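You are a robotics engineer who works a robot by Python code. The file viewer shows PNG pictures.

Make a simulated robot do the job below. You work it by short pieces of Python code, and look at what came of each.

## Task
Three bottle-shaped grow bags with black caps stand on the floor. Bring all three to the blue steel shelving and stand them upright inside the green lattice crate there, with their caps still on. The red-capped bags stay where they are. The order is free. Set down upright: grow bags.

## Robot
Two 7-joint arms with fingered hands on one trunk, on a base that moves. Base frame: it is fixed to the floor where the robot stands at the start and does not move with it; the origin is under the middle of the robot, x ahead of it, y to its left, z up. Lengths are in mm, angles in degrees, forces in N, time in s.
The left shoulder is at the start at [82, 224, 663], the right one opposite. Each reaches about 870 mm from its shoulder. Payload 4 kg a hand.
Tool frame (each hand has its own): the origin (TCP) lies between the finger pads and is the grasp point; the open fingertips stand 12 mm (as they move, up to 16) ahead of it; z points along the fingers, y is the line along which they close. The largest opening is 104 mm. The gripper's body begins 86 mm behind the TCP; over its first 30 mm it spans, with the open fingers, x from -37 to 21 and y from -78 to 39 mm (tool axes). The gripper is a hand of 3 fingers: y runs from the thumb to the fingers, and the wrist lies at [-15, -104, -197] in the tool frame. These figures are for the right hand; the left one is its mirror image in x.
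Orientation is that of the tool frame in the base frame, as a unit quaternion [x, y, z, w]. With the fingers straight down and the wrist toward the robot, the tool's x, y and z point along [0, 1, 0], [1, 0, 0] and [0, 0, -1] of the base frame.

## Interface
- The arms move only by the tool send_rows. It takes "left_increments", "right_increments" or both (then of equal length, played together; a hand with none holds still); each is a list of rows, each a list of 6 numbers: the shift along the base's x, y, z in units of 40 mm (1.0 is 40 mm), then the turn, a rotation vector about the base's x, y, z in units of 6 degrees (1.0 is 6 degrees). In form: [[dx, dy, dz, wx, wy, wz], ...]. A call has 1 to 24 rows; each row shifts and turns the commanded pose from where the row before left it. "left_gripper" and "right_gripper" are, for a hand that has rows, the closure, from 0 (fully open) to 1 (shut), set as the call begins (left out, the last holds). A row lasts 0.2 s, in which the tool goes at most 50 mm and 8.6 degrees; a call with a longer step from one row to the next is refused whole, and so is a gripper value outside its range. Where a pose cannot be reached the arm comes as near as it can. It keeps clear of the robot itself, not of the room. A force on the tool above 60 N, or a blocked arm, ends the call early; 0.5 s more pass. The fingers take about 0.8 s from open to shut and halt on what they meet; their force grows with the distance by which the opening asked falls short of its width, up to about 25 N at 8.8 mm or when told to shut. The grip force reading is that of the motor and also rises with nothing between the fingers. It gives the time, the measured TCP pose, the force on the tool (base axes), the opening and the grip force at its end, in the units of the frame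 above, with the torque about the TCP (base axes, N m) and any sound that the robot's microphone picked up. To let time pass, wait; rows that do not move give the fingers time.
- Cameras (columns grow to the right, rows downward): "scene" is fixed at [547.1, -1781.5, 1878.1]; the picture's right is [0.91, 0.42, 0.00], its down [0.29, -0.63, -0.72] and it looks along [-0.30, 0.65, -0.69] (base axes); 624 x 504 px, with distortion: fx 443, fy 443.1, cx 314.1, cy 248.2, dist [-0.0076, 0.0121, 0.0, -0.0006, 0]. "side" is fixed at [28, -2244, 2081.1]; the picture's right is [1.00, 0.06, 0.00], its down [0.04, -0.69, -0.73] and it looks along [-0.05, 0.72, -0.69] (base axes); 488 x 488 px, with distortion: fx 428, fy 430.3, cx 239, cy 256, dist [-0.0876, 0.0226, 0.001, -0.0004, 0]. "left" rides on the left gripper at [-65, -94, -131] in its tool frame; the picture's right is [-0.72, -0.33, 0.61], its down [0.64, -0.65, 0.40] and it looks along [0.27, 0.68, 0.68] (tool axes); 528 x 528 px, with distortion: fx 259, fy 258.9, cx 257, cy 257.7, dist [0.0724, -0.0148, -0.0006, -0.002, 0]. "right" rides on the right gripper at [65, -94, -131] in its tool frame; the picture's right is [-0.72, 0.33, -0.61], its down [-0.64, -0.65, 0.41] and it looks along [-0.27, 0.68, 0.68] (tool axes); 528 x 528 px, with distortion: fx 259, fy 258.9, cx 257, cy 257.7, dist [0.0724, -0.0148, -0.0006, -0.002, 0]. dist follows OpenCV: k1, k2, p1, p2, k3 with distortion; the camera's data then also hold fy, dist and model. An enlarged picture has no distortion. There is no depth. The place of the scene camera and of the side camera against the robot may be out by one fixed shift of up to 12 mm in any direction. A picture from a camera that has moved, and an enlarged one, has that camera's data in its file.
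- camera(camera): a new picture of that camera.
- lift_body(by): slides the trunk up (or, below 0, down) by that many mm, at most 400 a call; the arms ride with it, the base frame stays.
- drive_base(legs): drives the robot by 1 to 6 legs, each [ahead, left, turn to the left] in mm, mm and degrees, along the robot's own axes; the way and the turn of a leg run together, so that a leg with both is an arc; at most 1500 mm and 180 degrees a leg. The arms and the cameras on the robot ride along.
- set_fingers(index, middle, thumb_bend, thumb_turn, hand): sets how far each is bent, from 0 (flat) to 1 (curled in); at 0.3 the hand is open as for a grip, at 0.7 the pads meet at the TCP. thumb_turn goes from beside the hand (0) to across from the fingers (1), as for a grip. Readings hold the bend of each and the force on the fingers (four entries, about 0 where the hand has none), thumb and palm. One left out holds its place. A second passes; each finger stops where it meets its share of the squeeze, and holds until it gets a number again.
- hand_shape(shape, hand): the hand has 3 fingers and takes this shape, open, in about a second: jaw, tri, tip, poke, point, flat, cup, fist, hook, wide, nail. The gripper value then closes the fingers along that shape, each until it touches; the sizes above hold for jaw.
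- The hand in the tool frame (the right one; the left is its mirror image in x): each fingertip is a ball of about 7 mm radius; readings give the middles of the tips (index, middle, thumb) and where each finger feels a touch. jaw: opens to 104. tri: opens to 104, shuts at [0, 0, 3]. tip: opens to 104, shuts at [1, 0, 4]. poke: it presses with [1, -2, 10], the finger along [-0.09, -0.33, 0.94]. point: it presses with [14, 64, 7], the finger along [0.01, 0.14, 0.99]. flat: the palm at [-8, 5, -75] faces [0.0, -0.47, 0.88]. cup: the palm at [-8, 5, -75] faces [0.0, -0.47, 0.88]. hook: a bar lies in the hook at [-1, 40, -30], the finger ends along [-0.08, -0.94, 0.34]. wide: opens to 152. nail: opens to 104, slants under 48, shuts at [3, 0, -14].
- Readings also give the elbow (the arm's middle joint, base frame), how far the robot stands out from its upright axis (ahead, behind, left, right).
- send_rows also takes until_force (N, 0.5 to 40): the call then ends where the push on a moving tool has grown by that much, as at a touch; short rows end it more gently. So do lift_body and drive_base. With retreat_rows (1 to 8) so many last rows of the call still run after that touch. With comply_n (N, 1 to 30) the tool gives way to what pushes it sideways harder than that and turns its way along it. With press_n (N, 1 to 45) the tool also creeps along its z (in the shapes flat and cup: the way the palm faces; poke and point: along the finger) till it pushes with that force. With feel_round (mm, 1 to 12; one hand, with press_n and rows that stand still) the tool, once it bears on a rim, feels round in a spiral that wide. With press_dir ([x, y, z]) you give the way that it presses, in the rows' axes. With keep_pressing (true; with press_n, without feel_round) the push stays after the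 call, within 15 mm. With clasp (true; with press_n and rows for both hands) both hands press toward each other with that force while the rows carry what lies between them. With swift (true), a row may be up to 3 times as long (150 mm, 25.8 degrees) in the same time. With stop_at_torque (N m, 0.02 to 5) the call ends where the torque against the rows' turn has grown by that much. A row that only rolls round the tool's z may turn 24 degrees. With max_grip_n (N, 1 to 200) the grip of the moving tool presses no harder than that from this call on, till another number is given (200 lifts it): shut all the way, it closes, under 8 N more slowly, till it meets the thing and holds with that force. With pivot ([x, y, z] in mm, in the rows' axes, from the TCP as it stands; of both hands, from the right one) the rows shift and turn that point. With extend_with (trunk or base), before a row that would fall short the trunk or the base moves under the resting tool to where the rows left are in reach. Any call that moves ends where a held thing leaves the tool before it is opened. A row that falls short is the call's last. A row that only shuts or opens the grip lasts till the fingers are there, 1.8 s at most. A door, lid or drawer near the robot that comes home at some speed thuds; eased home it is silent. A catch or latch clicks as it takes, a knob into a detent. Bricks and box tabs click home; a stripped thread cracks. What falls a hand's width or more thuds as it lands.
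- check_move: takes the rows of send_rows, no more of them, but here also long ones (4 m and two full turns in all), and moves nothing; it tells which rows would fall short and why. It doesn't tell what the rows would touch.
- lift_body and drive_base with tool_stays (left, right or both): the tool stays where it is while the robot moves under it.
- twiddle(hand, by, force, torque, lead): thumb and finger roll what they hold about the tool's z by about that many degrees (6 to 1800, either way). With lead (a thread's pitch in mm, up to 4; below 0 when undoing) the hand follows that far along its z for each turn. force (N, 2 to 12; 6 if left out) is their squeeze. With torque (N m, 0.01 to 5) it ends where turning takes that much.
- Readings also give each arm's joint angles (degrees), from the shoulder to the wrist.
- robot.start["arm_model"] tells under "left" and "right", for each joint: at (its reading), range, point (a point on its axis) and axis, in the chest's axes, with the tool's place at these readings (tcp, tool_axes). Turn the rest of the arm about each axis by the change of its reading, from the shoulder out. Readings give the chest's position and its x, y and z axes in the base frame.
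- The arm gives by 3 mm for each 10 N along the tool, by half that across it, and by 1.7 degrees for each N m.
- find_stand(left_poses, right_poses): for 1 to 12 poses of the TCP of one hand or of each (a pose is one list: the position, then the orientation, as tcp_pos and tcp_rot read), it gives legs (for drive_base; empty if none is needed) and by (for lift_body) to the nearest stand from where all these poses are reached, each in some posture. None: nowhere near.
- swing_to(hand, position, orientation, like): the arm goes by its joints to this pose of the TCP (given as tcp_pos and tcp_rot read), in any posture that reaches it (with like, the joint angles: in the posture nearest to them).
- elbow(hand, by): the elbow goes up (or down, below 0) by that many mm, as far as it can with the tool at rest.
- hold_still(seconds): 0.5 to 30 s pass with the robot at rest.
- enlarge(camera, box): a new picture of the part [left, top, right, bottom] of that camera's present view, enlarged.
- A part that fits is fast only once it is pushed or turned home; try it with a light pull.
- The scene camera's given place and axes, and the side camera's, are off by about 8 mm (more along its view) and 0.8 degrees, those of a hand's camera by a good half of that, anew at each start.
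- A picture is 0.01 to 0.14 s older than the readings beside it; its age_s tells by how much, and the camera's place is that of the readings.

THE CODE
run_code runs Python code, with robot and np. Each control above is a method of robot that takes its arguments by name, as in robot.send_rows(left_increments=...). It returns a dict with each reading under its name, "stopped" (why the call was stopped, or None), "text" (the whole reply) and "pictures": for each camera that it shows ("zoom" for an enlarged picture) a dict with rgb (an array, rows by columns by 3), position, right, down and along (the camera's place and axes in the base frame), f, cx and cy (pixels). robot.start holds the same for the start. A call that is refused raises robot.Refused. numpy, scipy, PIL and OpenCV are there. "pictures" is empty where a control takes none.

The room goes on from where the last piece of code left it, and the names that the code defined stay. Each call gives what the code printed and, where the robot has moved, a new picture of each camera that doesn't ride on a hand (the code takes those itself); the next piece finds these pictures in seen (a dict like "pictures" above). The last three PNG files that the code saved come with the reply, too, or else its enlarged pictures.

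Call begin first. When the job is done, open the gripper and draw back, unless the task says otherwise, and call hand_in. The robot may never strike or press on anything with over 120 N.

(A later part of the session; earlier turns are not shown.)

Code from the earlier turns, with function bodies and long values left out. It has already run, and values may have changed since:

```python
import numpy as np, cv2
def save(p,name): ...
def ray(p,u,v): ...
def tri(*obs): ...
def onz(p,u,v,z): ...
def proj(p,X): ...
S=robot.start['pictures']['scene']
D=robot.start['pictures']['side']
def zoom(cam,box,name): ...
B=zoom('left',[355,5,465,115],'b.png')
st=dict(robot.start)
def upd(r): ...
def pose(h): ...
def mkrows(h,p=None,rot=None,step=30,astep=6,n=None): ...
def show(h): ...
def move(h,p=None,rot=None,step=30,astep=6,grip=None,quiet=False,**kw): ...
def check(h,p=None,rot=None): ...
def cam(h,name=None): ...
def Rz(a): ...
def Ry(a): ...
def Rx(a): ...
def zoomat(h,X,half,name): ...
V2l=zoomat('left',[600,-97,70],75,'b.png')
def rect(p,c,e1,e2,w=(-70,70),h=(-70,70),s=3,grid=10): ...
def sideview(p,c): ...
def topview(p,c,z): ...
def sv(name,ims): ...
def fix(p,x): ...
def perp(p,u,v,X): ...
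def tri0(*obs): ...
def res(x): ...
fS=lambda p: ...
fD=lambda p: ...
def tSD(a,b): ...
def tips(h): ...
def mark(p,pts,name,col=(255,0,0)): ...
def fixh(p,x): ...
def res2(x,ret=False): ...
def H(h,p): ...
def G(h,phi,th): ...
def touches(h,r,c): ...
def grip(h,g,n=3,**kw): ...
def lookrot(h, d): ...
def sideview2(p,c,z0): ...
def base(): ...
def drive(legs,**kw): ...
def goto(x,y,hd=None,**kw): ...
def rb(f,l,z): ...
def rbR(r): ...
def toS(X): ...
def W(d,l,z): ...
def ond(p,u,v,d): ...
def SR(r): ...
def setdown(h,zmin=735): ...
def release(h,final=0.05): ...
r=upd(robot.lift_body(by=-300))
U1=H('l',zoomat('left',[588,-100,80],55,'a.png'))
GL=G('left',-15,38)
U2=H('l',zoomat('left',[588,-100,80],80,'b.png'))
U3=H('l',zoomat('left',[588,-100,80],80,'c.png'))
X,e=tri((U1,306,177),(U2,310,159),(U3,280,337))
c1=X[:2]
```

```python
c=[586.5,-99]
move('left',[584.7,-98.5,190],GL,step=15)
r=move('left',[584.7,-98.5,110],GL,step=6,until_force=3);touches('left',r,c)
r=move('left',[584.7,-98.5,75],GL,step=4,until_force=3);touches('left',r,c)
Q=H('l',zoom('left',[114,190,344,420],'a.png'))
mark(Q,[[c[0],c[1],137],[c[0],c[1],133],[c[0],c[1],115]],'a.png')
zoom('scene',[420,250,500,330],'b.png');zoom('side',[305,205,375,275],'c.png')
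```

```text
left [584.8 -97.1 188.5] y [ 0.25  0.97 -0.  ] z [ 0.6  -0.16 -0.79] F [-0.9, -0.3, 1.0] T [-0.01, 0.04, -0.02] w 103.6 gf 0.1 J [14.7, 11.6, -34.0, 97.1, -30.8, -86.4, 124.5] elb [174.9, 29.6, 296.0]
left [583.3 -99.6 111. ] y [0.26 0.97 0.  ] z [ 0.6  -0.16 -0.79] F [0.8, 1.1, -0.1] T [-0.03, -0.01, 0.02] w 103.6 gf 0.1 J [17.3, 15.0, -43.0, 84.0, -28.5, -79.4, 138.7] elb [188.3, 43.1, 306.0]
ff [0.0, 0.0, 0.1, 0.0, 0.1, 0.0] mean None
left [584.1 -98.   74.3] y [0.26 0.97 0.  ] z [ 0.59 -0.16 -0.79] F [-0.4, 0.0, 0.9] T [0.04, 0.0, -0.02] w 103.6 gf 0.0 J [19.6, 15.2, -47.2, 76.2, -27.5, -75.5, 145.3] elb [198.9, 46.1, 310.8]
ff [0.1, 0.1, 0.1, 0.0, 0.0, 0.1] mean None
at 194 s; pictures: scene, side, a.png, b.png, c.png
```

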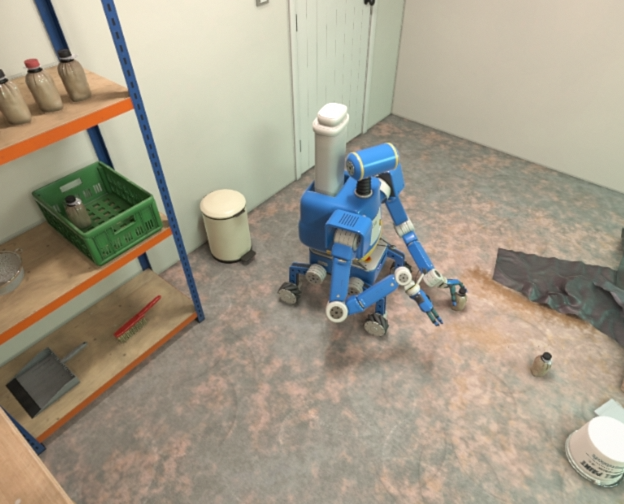

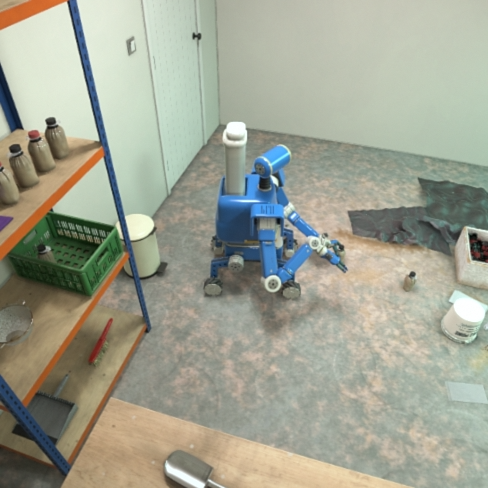

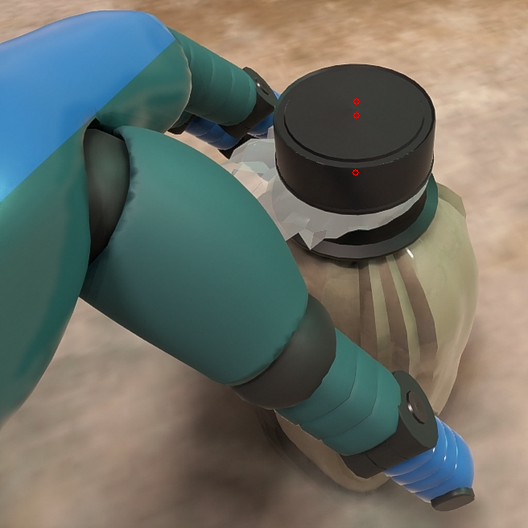

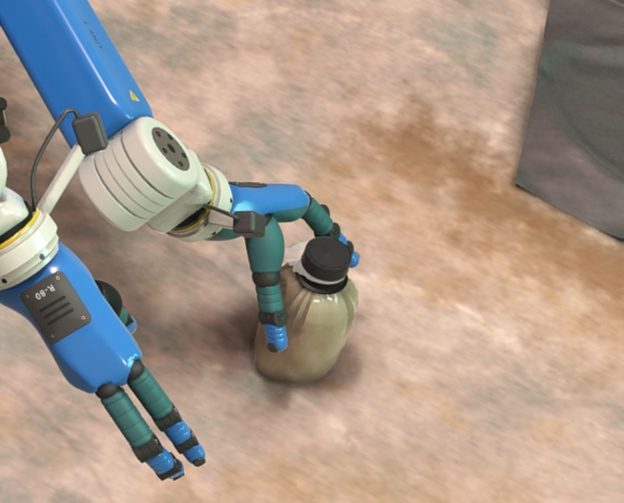

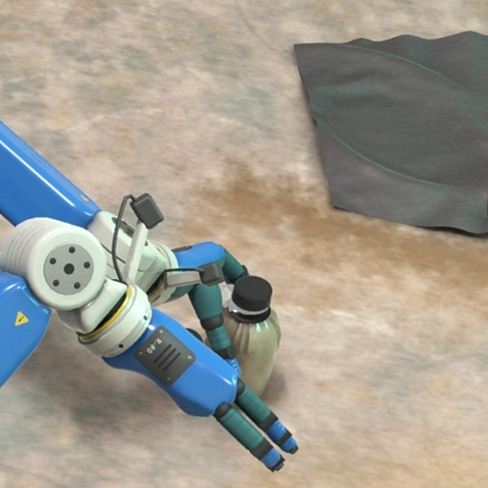

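```python
r=grip('left',0.22,n=4,max_grip_n=5);touches('left',r,c)
r=grip('left',1,n=5,max_grip_n=5);touches('left',r,c)
r=grip('left',1,n=5,max_grip_n=10);touches('left',r,c)
zL0=pose('left')[0][2]
zoom('left',[114,190,344,420],'a.png')
p=pose('left')[0];move('left',[p[0],p[1],100],GL,step=4)
for i in range(2):
    r=upd(robot.hold_still(seconds=2));touches('left',r,c);print(st['left_grip_width'])
zoom('left',[114,190,344,420],'b.png')
zoom('scene',[420,250,500,330],'c.png')
```

```text
left [584.1 -98.   74.4] y [0.26 0.97 0.  ] z [ 0.59 -0.16 -0.79] F [-0.8, 0.3, -0.3] T [0.02, 0.0, -0.01] w 81.1 gf 0.1 J [19.6, 15.2, -47.2, 76.2, -27.5, -75.5, 145.3] elb [201.3, 42.0, 309.6]
ff [0.0, 0.1, 0.0, 0.1, 0.0, 0.1] mean [-0.26, 0.03, 0.19]
left [584.1 -98.1  74.3] y [ 0.26  0.97 -0.  ] z [ 0.59 -0.16 -0.79] F [0.1, 0.1, -0.2] T [-0.03, -0.02, 0.0] w 63.3 gf 5.4 J [19.6, 15.2, -47.2, 76.2, -27.5, -75.5, 145.3] elb [201.3, 42.0, 309.6]
ff [1.7, 1.6, 0.0, 0.1, 3.8, 0.0] mean [0.0, 0.12, 0.01]
  touch [-5.1, 32.9, 4.2] r 33 az 68 z 74
  touch [9.8, 32.6, 3.9] r 34 az 88 z 65
  touch [2.2, -33.8, 3.1] r 34 az -109 z 71
left [584.3 -98.   74.7] y [0.26 0.97 0.  ] z [ 0.6  -0.16 -0.79] F [-0.1, 0.3, -0.2] T [0.0, 0.03, 0.03] w 54.3 gf 10.1 J [19.6, 15.2, -47.1, 76.3, -27.4, -75.6, 145.1] elb [201.2, 45.0, 310.5]
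ff [5.0, 3.6, 0.0, 0.0, 8.8, 0.0] mean [0.29, -0.4, -0.04]
  touch [-5.9, 30.2, 4.8] r 31 az 65 z 75
  touch [10.3, 28.7, 4.8] r 30 az 89 z 65
  touch [0.4, -30.9, 3.0] r 31 az -107 z 72
left [585.  -98.5  99.1] y [0.26 0.97 0.  ] z [ 0.59 -0.16 -0.79] F [-0.1, 0.4, -2.2] T [0.05, 0.03, 0.01] w 52.8 gf 9.6 J [19.2, 16.2, -45.9, 81.7, -26.4, -79.0, 141.8] elb [200.4, 53.5, 310.4]
ff [5.4, 3.5, 0.0, 0.0, 8.8, 0.0] mean [-0.13, 0.11, -2.59]
  touch [-4.8, 28.6, 4.2] r 29 az 65 z 99
  touch [9.8, 29.3, 5.1] r 30 az 87 z 89
  touch [1.0, -30.2, 2.3] r 30 az -107 z 97
52.8
ff [5.6, 3.5, 0.0, 0.0, 8.9, 0.0] mean [-0.06, -0.07, -2.46]
  touch [-4.6, 29.2, 4.1] r 30 az 66 z 99
  touch [10.3, 29.1, 5.1] r 30 az 87 z 89
  touch [0.9, -30.1, 3.2] r 30 az -105 z 96
52.8
at 205 s; pictures: scene, side, a.png, b.png, c.png
```

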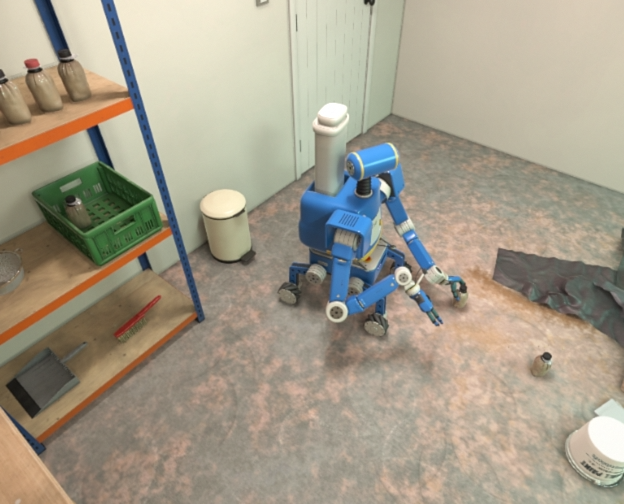

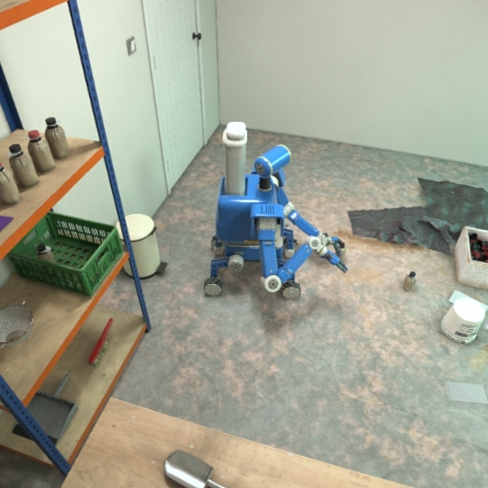

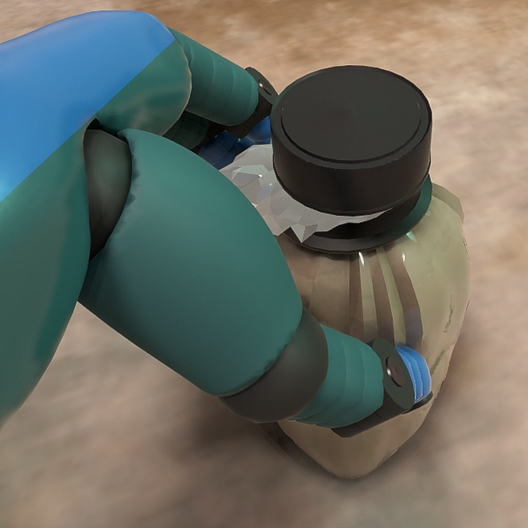

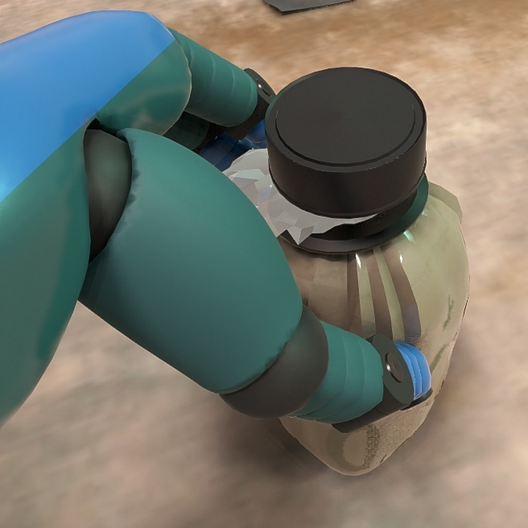

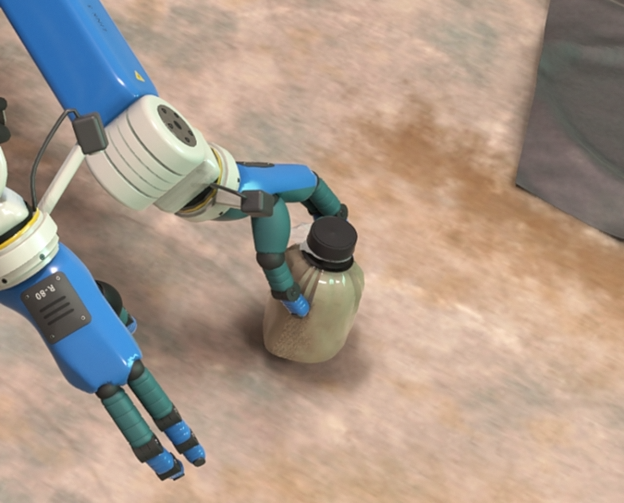

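```python
move('left',[580,-90,240],GL,step=15)
move('left',rb(520,260,320),G('left',-35,38),step=15,astep=3)
Sx=fS(S)
print('tarp',[onz(Sx,u,v,0) for u,v in[(499,250),(493,280),(530,301),(570,315),(620,343)]])
print('bucket',[onz(Sx,u,v,0) for u,v in[(567,458),(600,487)]],'plate',onz(Sx,596,412,0))
Dx=fD(D);print('sheet',[onz(Dx,u,v,0) for u,v in[(446,382),(449,400)]])
zoom('left',[114,190,344,420],'b.png')
```

```text
left [578.6 -88.4 241.6] y [0.26 0.97 0.  ] z [ 0.59 -0.16 -0.79] F [0.3, -0.1, -2.9] T [-0.01, -0.01, -0.01] w 52.8 gf 9.8 J [21.5, 21.6, -40.1, 106.2, -20.0, -97.6, 128.0] elb [214.9, 79.9, 327.1]
left [516.6  20.6 318.6] y [ 0.58  0.82 -0.  ] z [ 0.5  -0.36 -0.79] F [0.2, 0.3, -2.4] T [-0.04, 0.01, -0.01] w 52.8 gf 10.1 J [5.4, 50.5, -21.0, 133.2, 7.3, -81.7, 112.2] elb [124.3, 226.9, 391.7]
tarp [array([731.7, 444. ,   0. ]), array([739.3, 176.4,   0. ]), array([947.2, 105. ,  -0. ]), array([1149.3,   95.4,    0. ]), array([1384.2,   13.6,    0. ])]
bucket [array([1176., -700.,    0.]), array([1298.2, -762.6,    0. ])] plate [1280.7 -433.1    0. ]
sheet [array([ 1094.9, -1016.4,     0. ]), array([ 1082.4, -1123.5,     0. ])]
at 210 s; pictures: scene, side, b.png
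```

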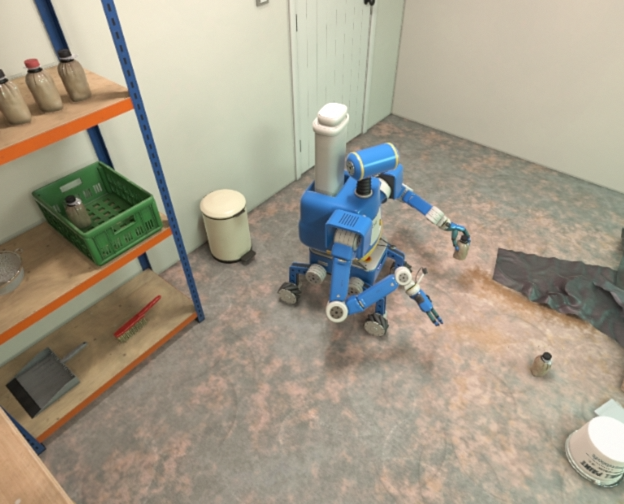

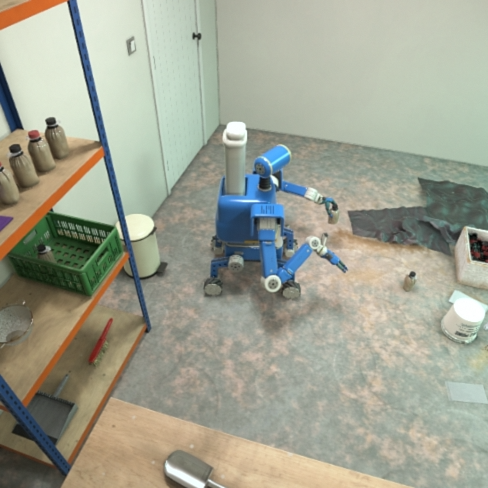

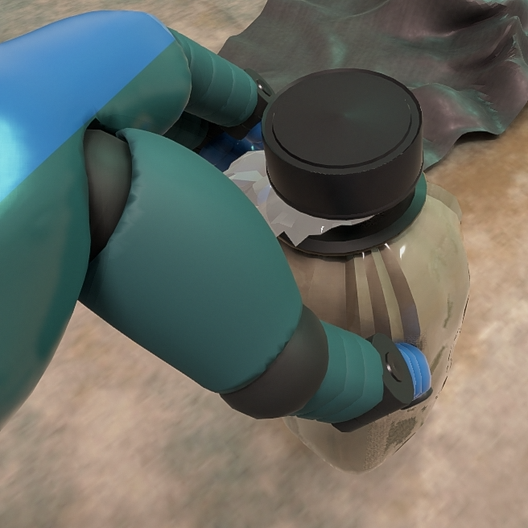

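```python
goto(380,-245)
c3=[1015,-326]
U1=H('r',zoomat('right',[1015,-326,80],70,'a.png'))
GR=G('right',40,38)
move('right',[930,-350,190],GR,step=20,astep=4,grip=0)
U2=H('r',zoomat('right',[1015,-326,80],80,'b.png'))
move('right',[1050,-400,235],GR,step=20,astep=4)
U3=H('r',zoomat('right',[1015,-326,80],80,'c.png'))
```

```text
drive None [382.5, -238.4, 0.8] [556.0, 331.0, 543.0, 471.0] R 101.1 [0.0, 0.0, 0.0, 0.1, 0.0, 0.1] L 53.2
right [ 930.5 -351.5  186.7] y [ 0.64 -0.77  0.  ] z [ 0.48  0.39 -0.79] F [-0.7, -0.1, -0.3] T [0.02, -0.03, -0.05] w 101.1 gf 0.1 J [5.7, 20.1, -34.2, 109.6, -20.6, -70.1, 107.6] elb [513.3, -558.5, 298.5]
right [1051.9 -399.6  236.6] y [ 0.65 -0.76 -0.  ] z [ 0.47  0.4  -0.79] F [0.8, 1.2, 0.4] T [0.0, 0.0, 0.0] w 101.1 gf 0.2 J [22.2, 23.3, -25.7, 95.3, -4.8, -66.8, 100.0] elb [608.9, -568.6, 335.0]
at 217 s; pictures: scene, side, a.png, b.png, c.png
```

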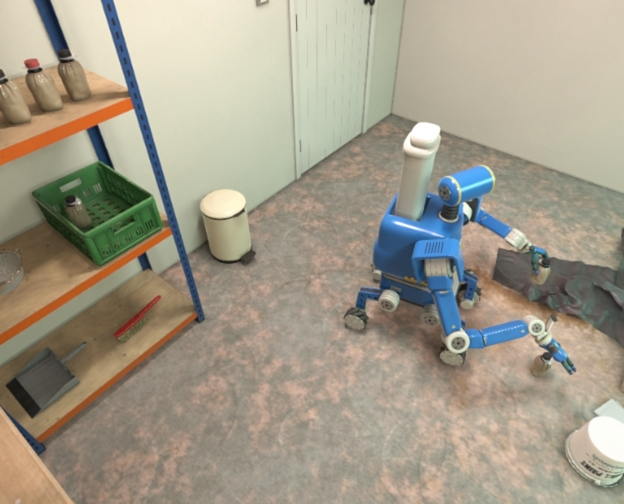

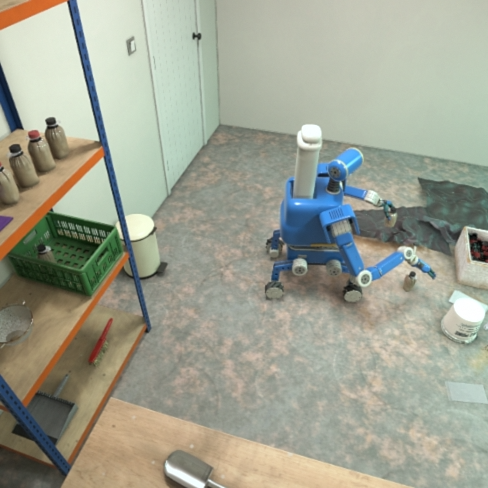

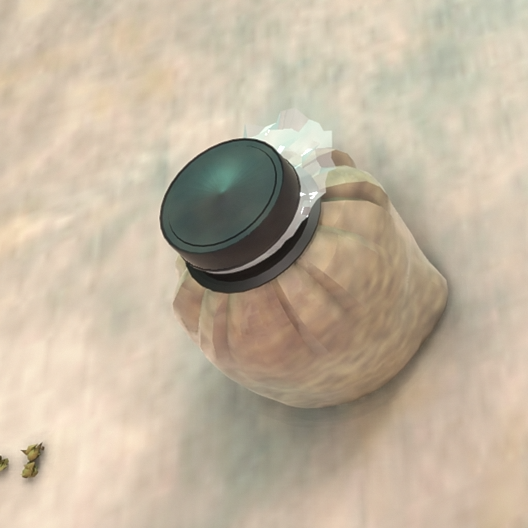

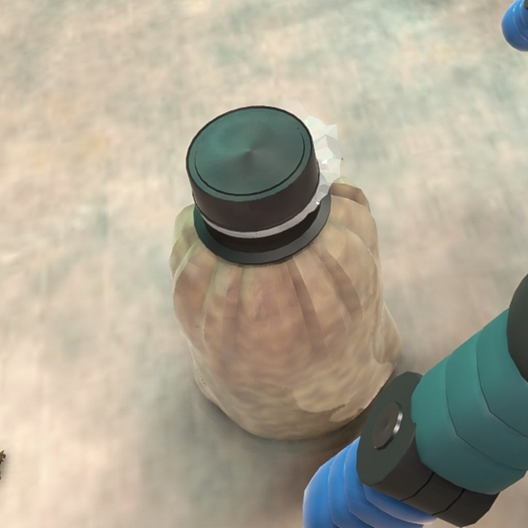

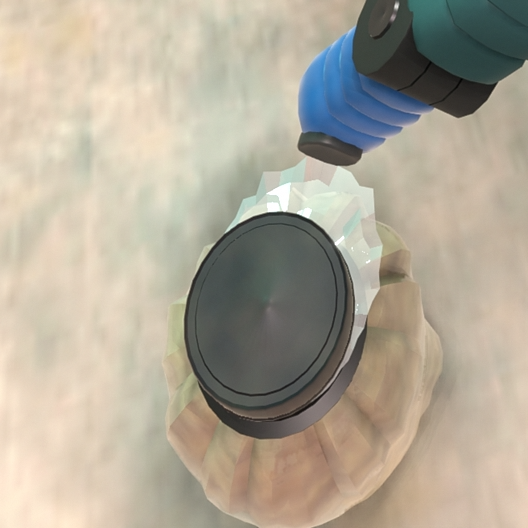

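```python
ob=[(U1,224,190),(U2,250,149),(U3,267,308)]
X,e=tri(*ob);print(X,e,[onz(p,u,v,133) for p,u,v in ob],U3['position'])
c3=X[:2]
sv('a.png',[topview(U3,c3,80),topview(U2,c3,0),topview(U1,c3,0)])
sv('b.png',[sideview(U2,c3),sideview(U1,c3),sideview(H('l',B),c3)])
```

```text
[1016.9 -328.8  134.5] [0.8, 0.5, 1.3] [array([1018. , -327.6,  133. ]), array([1018.1, -328.5,  133. ]), array([1017.3, -330. ,  133. ])] [ 965.53418612 -345.96220487  379.40004427]
e1 [-0.19 -0.98  0.  ]
e1 [ 0.34 -0.94  0.  ]
e1 [-0.53 -0.85  0.  ]
at 217 s; pictures: a.png, b.png
```

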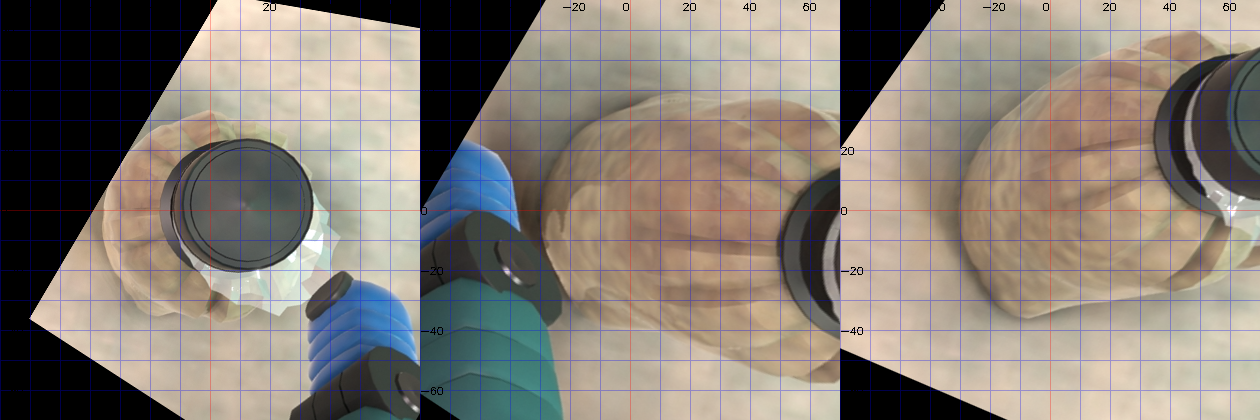

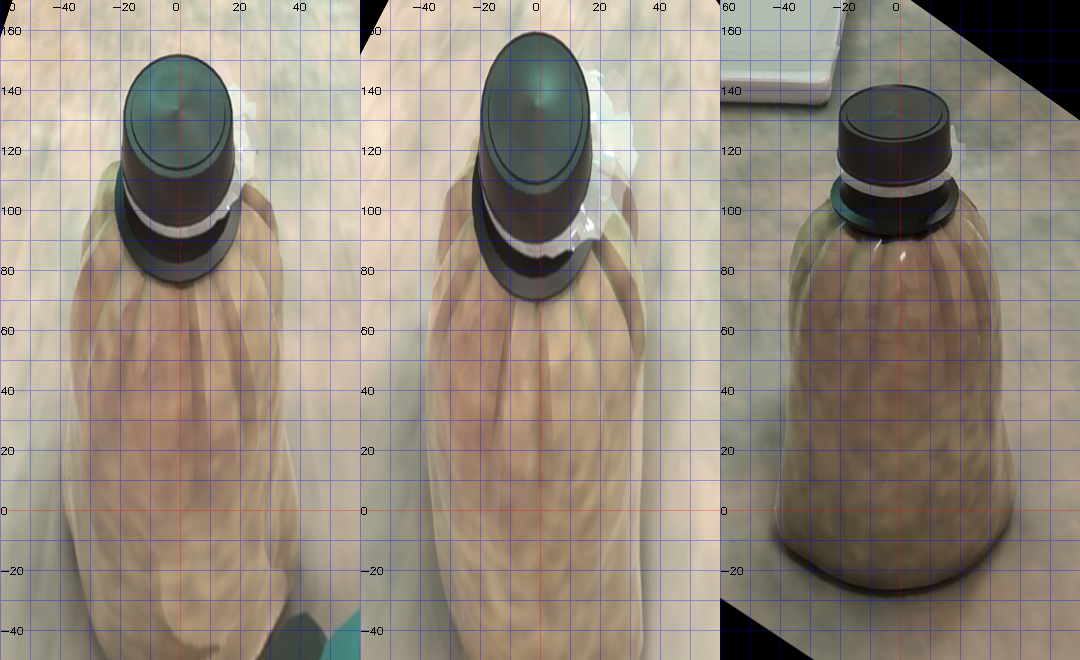

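```python
c=[1017,-328];GR=G('right',30,38)
t=np.array(c)-3.5*np.array([np.cos(np.radians(30)),np.sin(np.radians(30))])
move('right',[*t,190],GR,step=15,astep=3)
r=move('right',[*t,110],GR,step=6,until_force=3);touches('right',r,c)
r=move('right',[*t,74],GR,step=4,until_force=3);touches('right',r,c)
Q=H('r',zoom('right',[170,190,400,420],'a.png'))
mark(Q,[[c[0],c[1],133],[c[0],c[1],115]],'a.png')
zoom('scene',[500,310,580,390],'b.png');zoom('side',[375,235,445,305],'c.png')
```

```text
right [1013.2 -328.7  190. ] y [ 0.5  -0.86 -0.  ] z [ 0.53  0.31 -0.79] F [-0.2, -0.5, -0.3] T [0.02, 0.01, 0.0] w 101.1 gf 0.1 J [20.4, 12.1, -34.0, 91.1, -23.1, -75.1, 115.7] elb [595.6, -504.8, 313.1]
right [1013.6 -331.1  109.7] y [ 0.5  -0.86  0.  ] z [ 0.53  0.31 -0.79] F [0.1, -0.4, 0.6] T [0.0, 0.0, 0.01] w 101.1 gf 0.0 J [21.2, 12.3, -39.6, 76.6, -26.0, -64.5, 127.5] elb [596.3, -504.3, 313.0]
ff [0.0, 0.1, 0.1, 0.1, 0.0, 0.0] mean None
right [1014.2 -329.7   74.2] y [ 0.5  -0.86  0.  ] z [ 0.53  0.31 -0.79] F [-0.2, 0.3, -0.1] T [-0.02, 0.0, -0.01] w 101.1 gf 0.1 J [21.7, 10.0, -40.1, 68.3, -29.4, -59.2, 131.9] elb [597.5, -494.3, 310.7]
ff [0.0, 0.1, 0.0, 0.0, 0.0, 0.0] mean None
at 225 s; pictures: scene, side, a.png, b.png, c.png
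```

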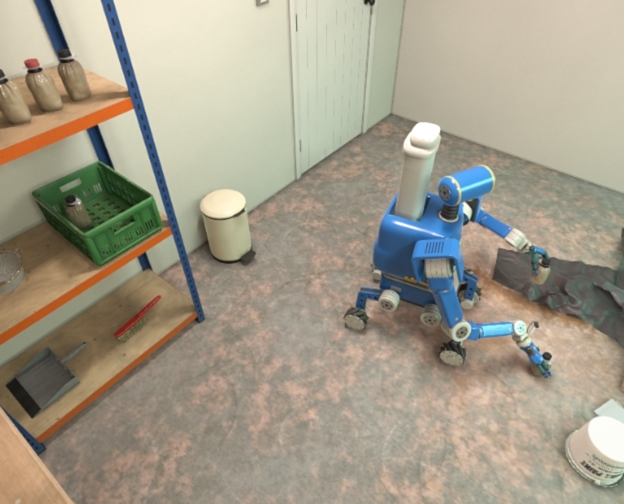

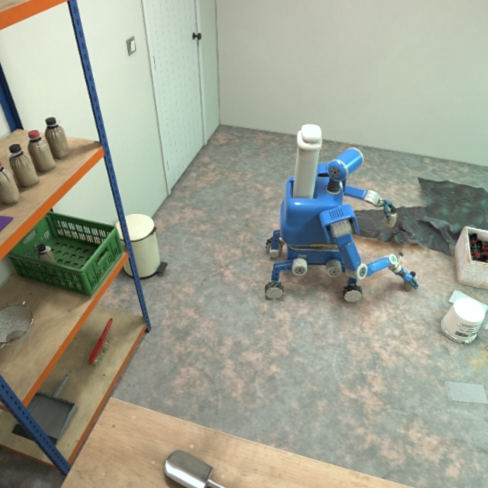

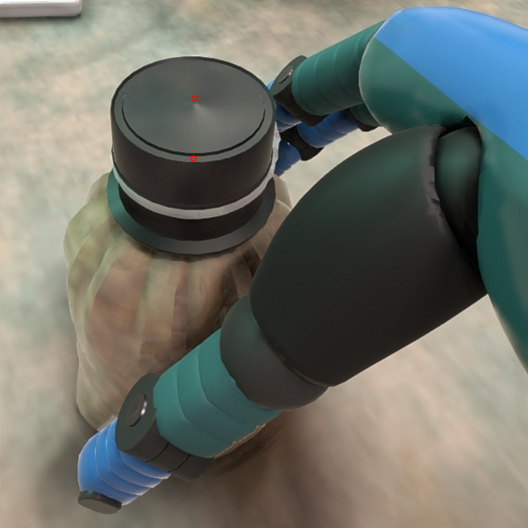

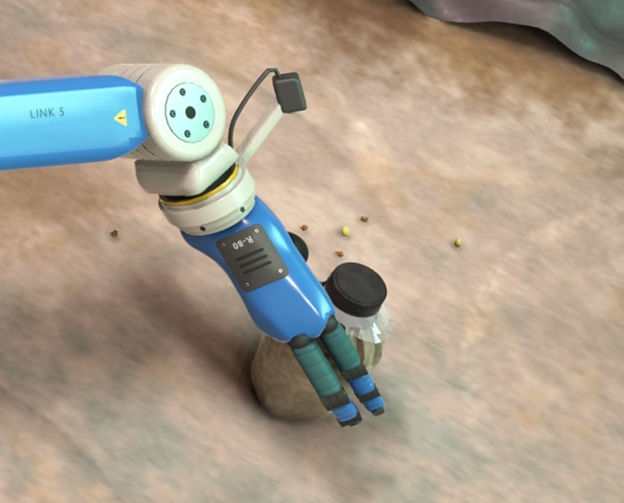

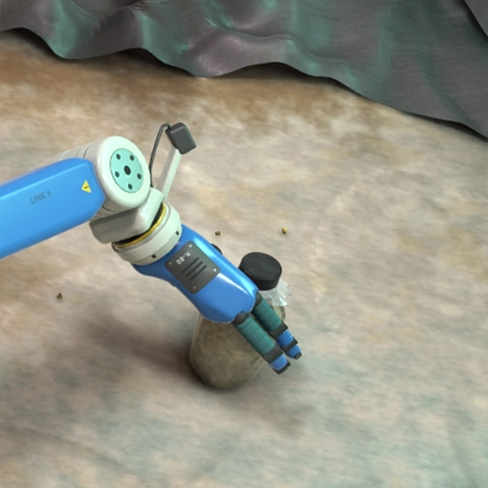

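```python
r=grip('right',0.22,n=4,max_grip_n=5);touches('right',r,c)
r=grip('right',1,n=5,max_grip_n=5);touches('right',r,c)
r=grip('right',1,n=5,max_grip_n=10);touches('right',r,c)
zoom('right',[170,190,400,420],'a.png')
p=pose('right')[0];move('right',[p[0],p[1],100],GR,step=4)
for i in range(2):
    r=upd(robot.hold_still(seconds=2));touches('right',r,c);print(st['right_grip_width'],st['left_grip_width'],st['left_finger forces'])
zoom('right',[170,190,400,420],'b.png')
zoom('left',[114,190,344,420],'c.png')
```

```text
right [1013.8 -329.    73.6] y [ 0.49 -0.87  0.  ] z [ 0.54  0.3  -0.79] F [0.1, 0.3, -0.1] T [0.0, 0.0, 0.02] w 81.3 gf 0.0 J [21.6, 9.7, -40.0, 68.2, -29.6, -59.6, 132.1] elb [599.2, -488.4, 311.4]
ff [0.0, 0.1, 0.1, 0.1, 0.0, 0.1] mean [-0.18, -0.01, 0.13]
right [1013.7 -328.9   73.6] y [ 0.49 -0.87  0.  ] z [ 0.54  0.3  -0.79] F [-0.8, 0.8, -0.3] T [-0.04, -0.03, 0.02] w 64.9 gf 5.0 J [21.6, 9.7, -40.0, 68.2, -29.6, -59.7, 132.1] elb [599.2, -488.4, 311.4]
ff [2.1, 1.2, 0.0, 0.0, 3.9, 0.1] mean [0.17, 0.18, 0.09]
  touch [5.3, 32.1, 2.6] r 31 az -56 z 75
  touch [-8.6, 30.9, 5.6] r 31 az -73 z 64
  touch [0.3, -36.8, 3.4] r 38 az 121 z 71
right [1013.8 -328.9   73.5] y [ 0.5  -0.87  0.  ] z [ 0.53  0.3  -0.79] F [0.5, 0.2, 1.0] T [0.03, -0.02, 0.02] w 59.3 gf 10.0 J [21.6, 9.7, -40.0, 68.2, -29.6, -59.6, 132.2] elb [599.2, -488.4, 311.4]
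ff [5.0, 2.2, 0.0, 0.0, 7.7, 0.1] mean [-0.03, 0.65, -0.07]
  touch [4.0, 30.5, 3.2] r 30 az -57 z 73
  touch [-9.8, 29.6, 4.5] r 30 az -76 z 64
  touch [0.1, -33.9, 2.4] r 35 az 123 z 72
right [1013.4 -330.5  100.4] y [ 0.5  -0.86  0.  ] z [ 0.54  0.31 -0.78] F [0.3, 0.3, -2.7] T [-0.03, 0.02, -0.01] w 54.9 gf 9.6 J [21.3, 11.9, -40.3, 74.8, -26.9, -63.3, 129.1] elb [596.6, -500.1, 315.7]
ff [5.4, 2.7, 0.0, 0.1, 8.2, 0.0] mean [-0.02, -0.03, -2.8]
  touch [4.8, 28.1, 4.1] r 29 az -56 z 101
  touch [-9.4, 27.9, 5.1] r 30 az -76 z 91
  touch [0.8, -32.9, 3.3] r 33 az 123 z 99
54.4 52.6 [5.6, 2.7, 0.1, 0.0, 8.2, 0.1]
ff [5.8, 2.7, 0.0, 0.0, 8.6, 0.0] mean [0.1, -0.02, -2.58]
  touch [5.7, 29.0, 3.5] r 29 az -55 z 102
  touch [-9.2, 28.7, 4.5] r 30 az -76 z 92
  touch [0.4, -32.7, 2.9] r 32 az 124 z 99
54.5 52.6 [5.6, 2.7, 0.0, 0.0, 8.2, 0.0]
at 235 s; pictures: scene, side, a.png, b.png, c.png
```

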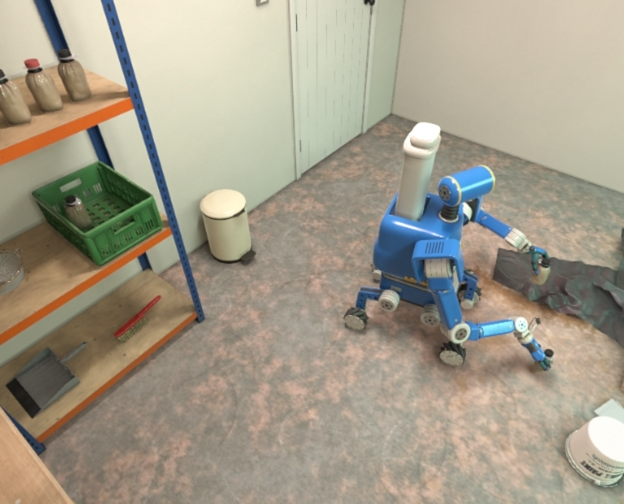

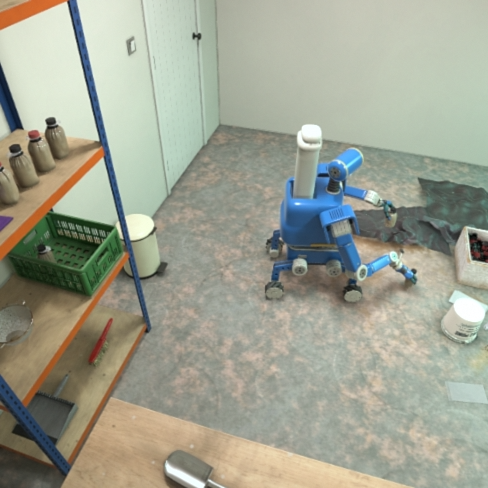

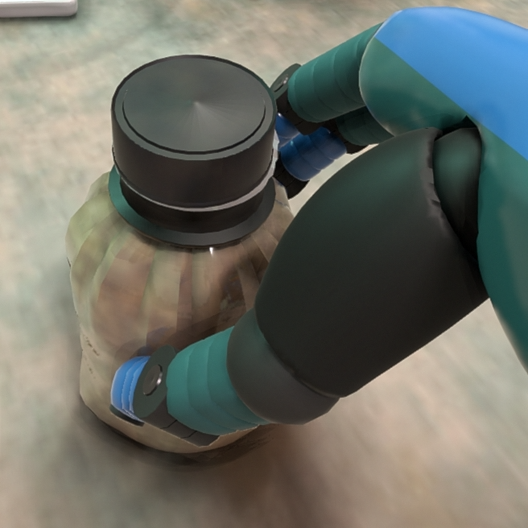

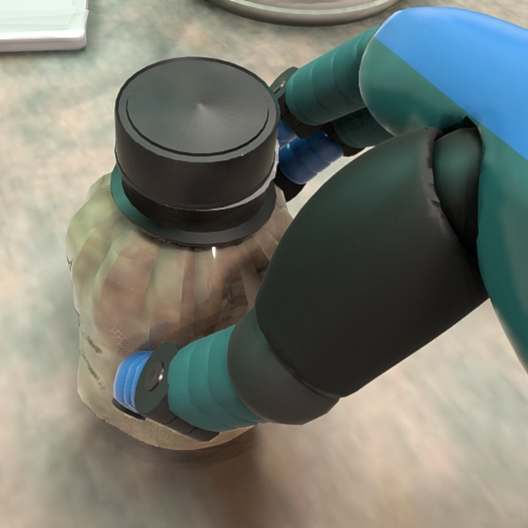

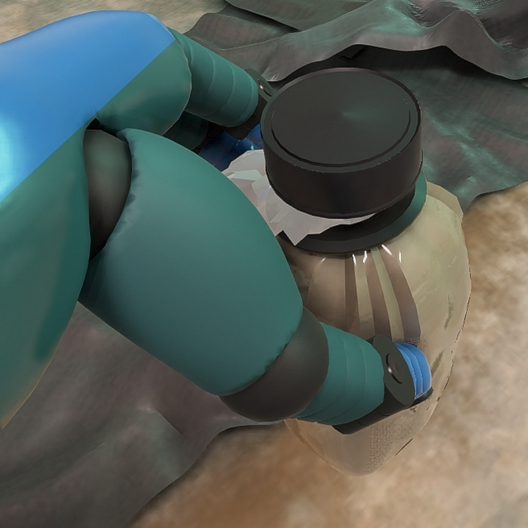

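```python
p=pose('right')[0];move('right',[p[0],p[1],220],GR,step=15)
move('right',rb(520,-260,320),rbR(G('right',35,38)),step=15,astep=3)
r=upd(robot.lift_body(by=300));r=upd(robot.lift_body(by=300));print(r['stopped'],st['chest position'])
goto(140,-1050)
drive([[0,0,167-base()[2]]])
show('left');show('right');print(st['left_finger forces'],st['right_finger forces'])
zoom('right',[170,190,400,420],'b.png')
zoom('left',[114,190,344,420],'c.png')
```

```text
right [1012.7 -329.7  219.7] y [ 0.5  -0.86 -0.  ] z [ 0.53  0.31 -0.79] F [0.1, 0.0, -3.3] T [0.02, 0.01, -0.03] w 54.2 gf 9.4 J [23.1, 15.2, -36.0, 95.1, -19.4, -79.8, 116.6] elb [609.8, -522.0, 321.3]
right [ 907.8 -491.4  319.8] y [ 0.58 -0.81 -0.01] z [ 0.5   0.36 -0.79] F [0.1, 0.7, -2.6] T [0.0, 0.02, -0.01] w 54.1 gf 9.6 J [2.9, 41.1, -15.3, 132.4, 4.6, -82.8, 102.8] elb [497.8, -667.3, 357.0]
None [383.8, -241.5, 1200.3]
drive None [133.4, -1055.2, 0.5] [560.0, 340.0, 542.0, 510.0] R 54.8 [5.6, 2.9, 0.0, 0.0, 8.3, 0.0] L 52.5
drive None [137.0, -1049.1, 168.4] [561.0, 348.0, 543.0, 508.0] R 53.3 [5.7, 2.5, 0.0, 0.0, 7.9, 0.0] L 52.4
left [ -424.2 -1196.2   918.9] y [-0.73 -0.68 -0.01] z [-0.41  0.45 -0.79] F [1.0, -0.3, -2.1] T [-0.03, 0.02, -0.01] w 52.4 gf 10.3 J [5.3, 50.5, -21.0, 133.3, 7.2, -81.6, 112.3] elb [-78.7, -1481.3, 994.7]
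right [-326.5 -697.2  919.6] y [-0.4   0.92 -0.01] z [-0.56 -0.25 -0.79] F [0.0, -0.6, -2.7] T [-0.01, 0.01, 0.06] w 53.3 gf 9.6 J [3.0, 41.5, -15.6, 132.4, 4.7, -82.8, 103.2] elb [108.6, -604.1, 955.8]
[5.0, 3.4, 0.0, 0.0, 8.2, 0.0] [5.7, 2.5, 0.0, 0.0, 7.9, 0.0]
at 261 s; pictures: scene, side, b.png, c.png
```

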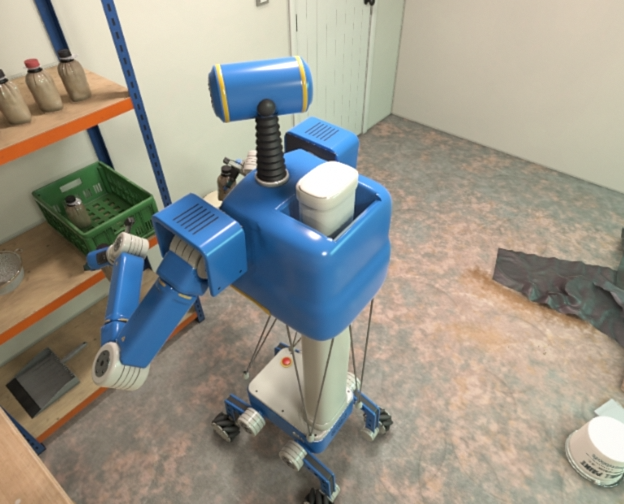

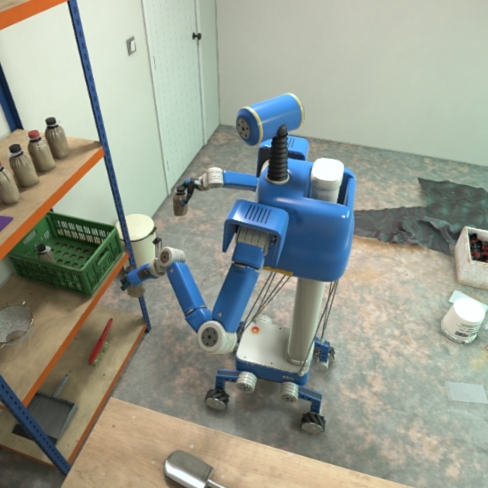

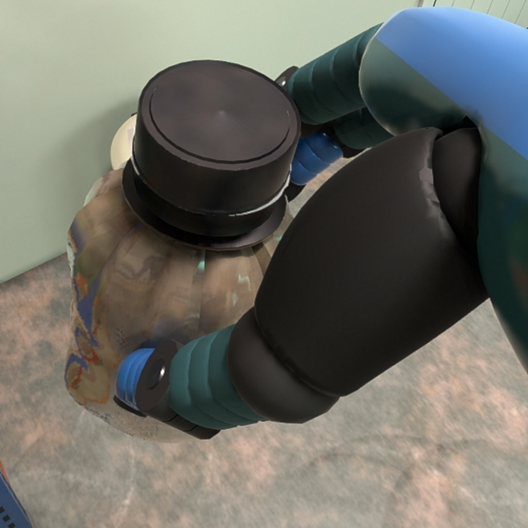

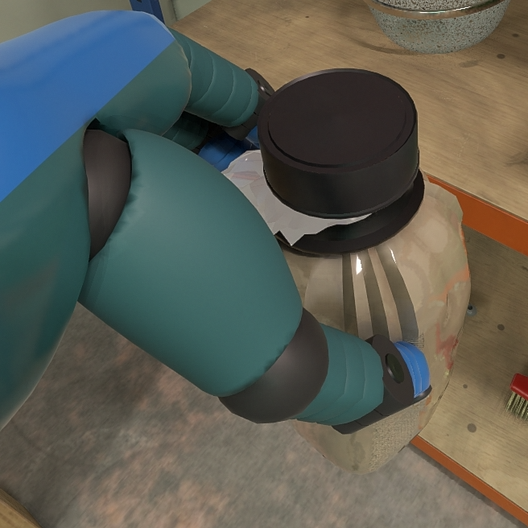

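```python
move('right',rb(480,-330,925),rbR(G('right',30,33.5)),step=12,astep=2)
move('left',rb(560,80,938),rbR(G('left',-45,35.5)),step=12,astep=2)
T=W(-720,90,0);goto(T[0],T[1],167)
def rep(): print('L',toS(pose('left')[0]),'R',toS(pose('right')[0]),'Lelb',toS(st['left_elbow']),'Relb',toS(st['right_elbow']),'base',toS([*base()[:2],0]),base()[2])
rep()
GB=SR(G('left',-45,35.5))
move('left',W(-130,170,938),GB,step=10,astep=2)
pl=pose('left')[0]
cam('left','a.png')
Qs=fD(zoomat('side',pl,35,'c.png'));Qc=fS(zoomat('scene',pl,40,'c.png'))
sv('b.png',[sideview2(Qs,pl,pl[2]-74),sideview2(Qc,pl,pl[2]-74)])
cam('right','c.png')
```

```text
right [-265.8 -629.8  925.8] y [-0.31  0.95 -0.  ] z [-0.52 -0.18 -0.83] F [-0.6, 0.8, -1.7] T [0.0, -0.04, -0.01] w 53.3 gf 10.0 J [-7.9, 48.2, -3.5, 137.4, 11.5, -83.9, 101.9] elb [172.0, -586.5, 983.9]
left [ -425.1 -1015.8   937.6] y [-0.83 -0.55 -0.  ] z [-0.32  0.49 -0.81] F [0.3, 0.4, -2.3] T [-0.03, 0.02, -0.01] w 52.6 gf 9.9 J [28.4, 30.0, -39.4, 123.4, 0.4, -95.6, 108.6] elb [-178.4, -1345.2, 961.1]
drive None [76.6, -1015.3, 167.1] [601.0, 347.0, 431.0, 541.0] R 53.3 [5.6, 2.8, 0.1, 0.0, 8.4, 0.0] L 52.0
L [-159.1  172.6  937.3] R [-240.1 -238.3  925. ] Lelb [-465.7  448.5  962.2] Relb [-659.4 -370.5  983. ] base [-718.2   94.2    0. ] 167.1
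left [-512.  -953.2  937.7] y [-0.85 -0.53  0.01] z [-0.31  0.49 -0.81] F [0.5, 0.1, -2.6] T [0.0, -0.02, -0.02] w 52.0 gf 9.3 J [31.0, 28.6, -38.3, 117.8, 1.3, -92.8, 107.2] elb [-255.0, -1288.1, 968.0]
e1 [0.92 0.39 0.  ]
e1 [0.62 0.79 0.  ]
at 271 s; pictures: scene, side, a.png, b.png, c.png
```

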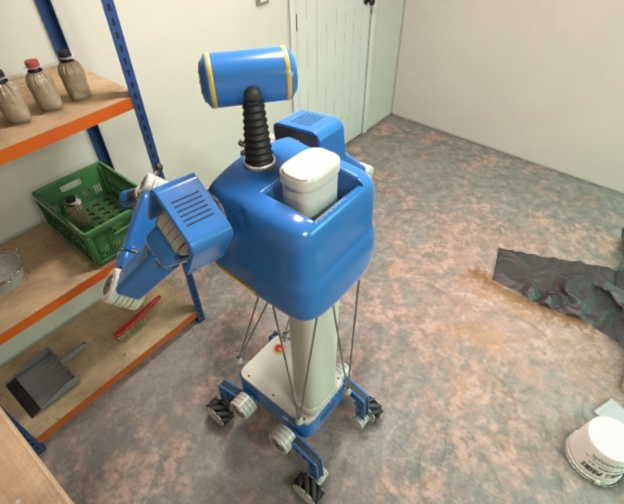

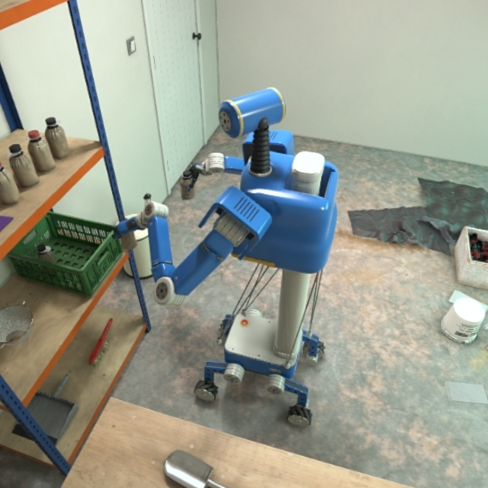

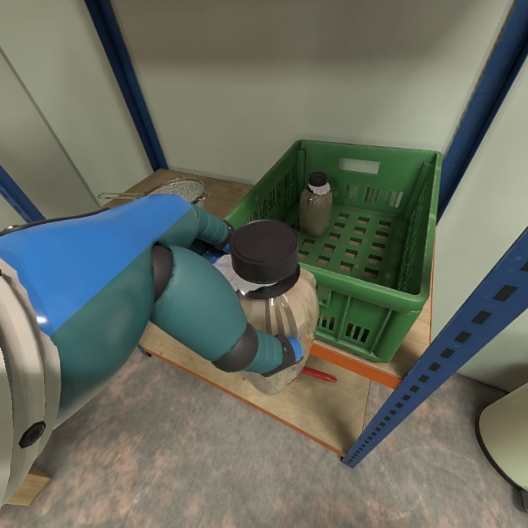

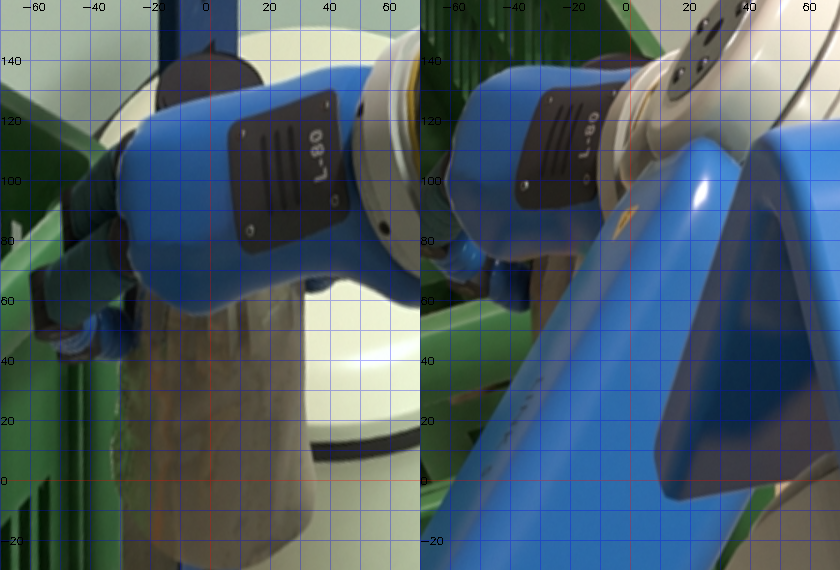

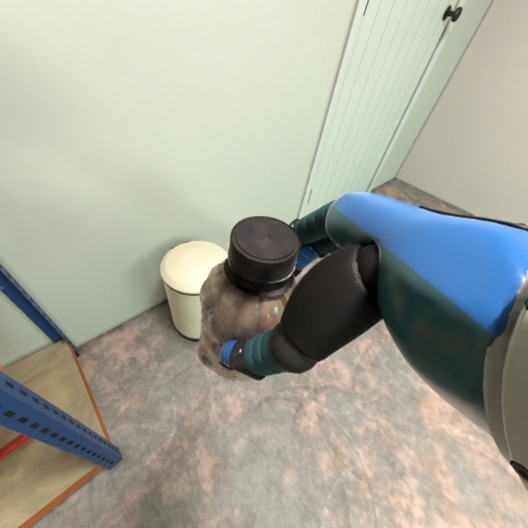

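```python
r=drive([[220,0,0]],until_force=6);rep()
if not r['stopped']:
    move('left',W(95,160,875),GB,step=10,until_force=4)
    drive([[55,0,0]],until_force=6);rep()
    check('left',W(285,120,745),GB)
cam('left','a.png');cam('right','b.png');zoomat('side',pose('left')[0],80,'c.png')
```

```text
drive None [-138.7, -961.1, 167.2] [629.0, 337.0, 418.0, 544.0] R 53.3 [5.7, 2.6, 0.1, 0.0, 8.3, 0.0] L 52.0
L [ 91.2 169.  938.2] R [ -17.2 -238.9  924.8] Lelb [-236.8  434.2  968.2] Relb [-436.8 -371.2  985.1] base [-496.2   89.8    0. ] 167.2
left [-729.7 -897.3  874.6] y [-0.85 -0.53  0.01] z [-0.31  0.49 -0.81] F [-0.2, -0.5, -2.8] T [-0.01, 0.01, 0.0] w 52.0 gf 10.0 J [27.3, 27.1, -42.7, 111.2, -4.2, -84.5, 110.6] elb [-452.2, -1240.0, 952.3]
drive None [-192.4, -951.4, 167.2] [631.0, 342.0, 412.0, 544.0] R 53.3 [5.7, 2.7, 0.0, 0.0, 8.3, 0.0] L 52.1
L [147.6 162.6 876.1] R [  37.2 -238.9  925.8] Lelb [-200.5  433.1  950.4] Relb [-382.2 -371.   981.7] base [-441.7   92.4    0. ] 167.2
every row is in reach
left fingertips at the last pose, as now bent (base frame): [[-940.0, -825.0, 745.0], [-932.0, -838.0, 734.0], [-880.0, -793.0, 743.0]]
at 281 s; pictures: scene, side, a.png, b.png, c.png
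```

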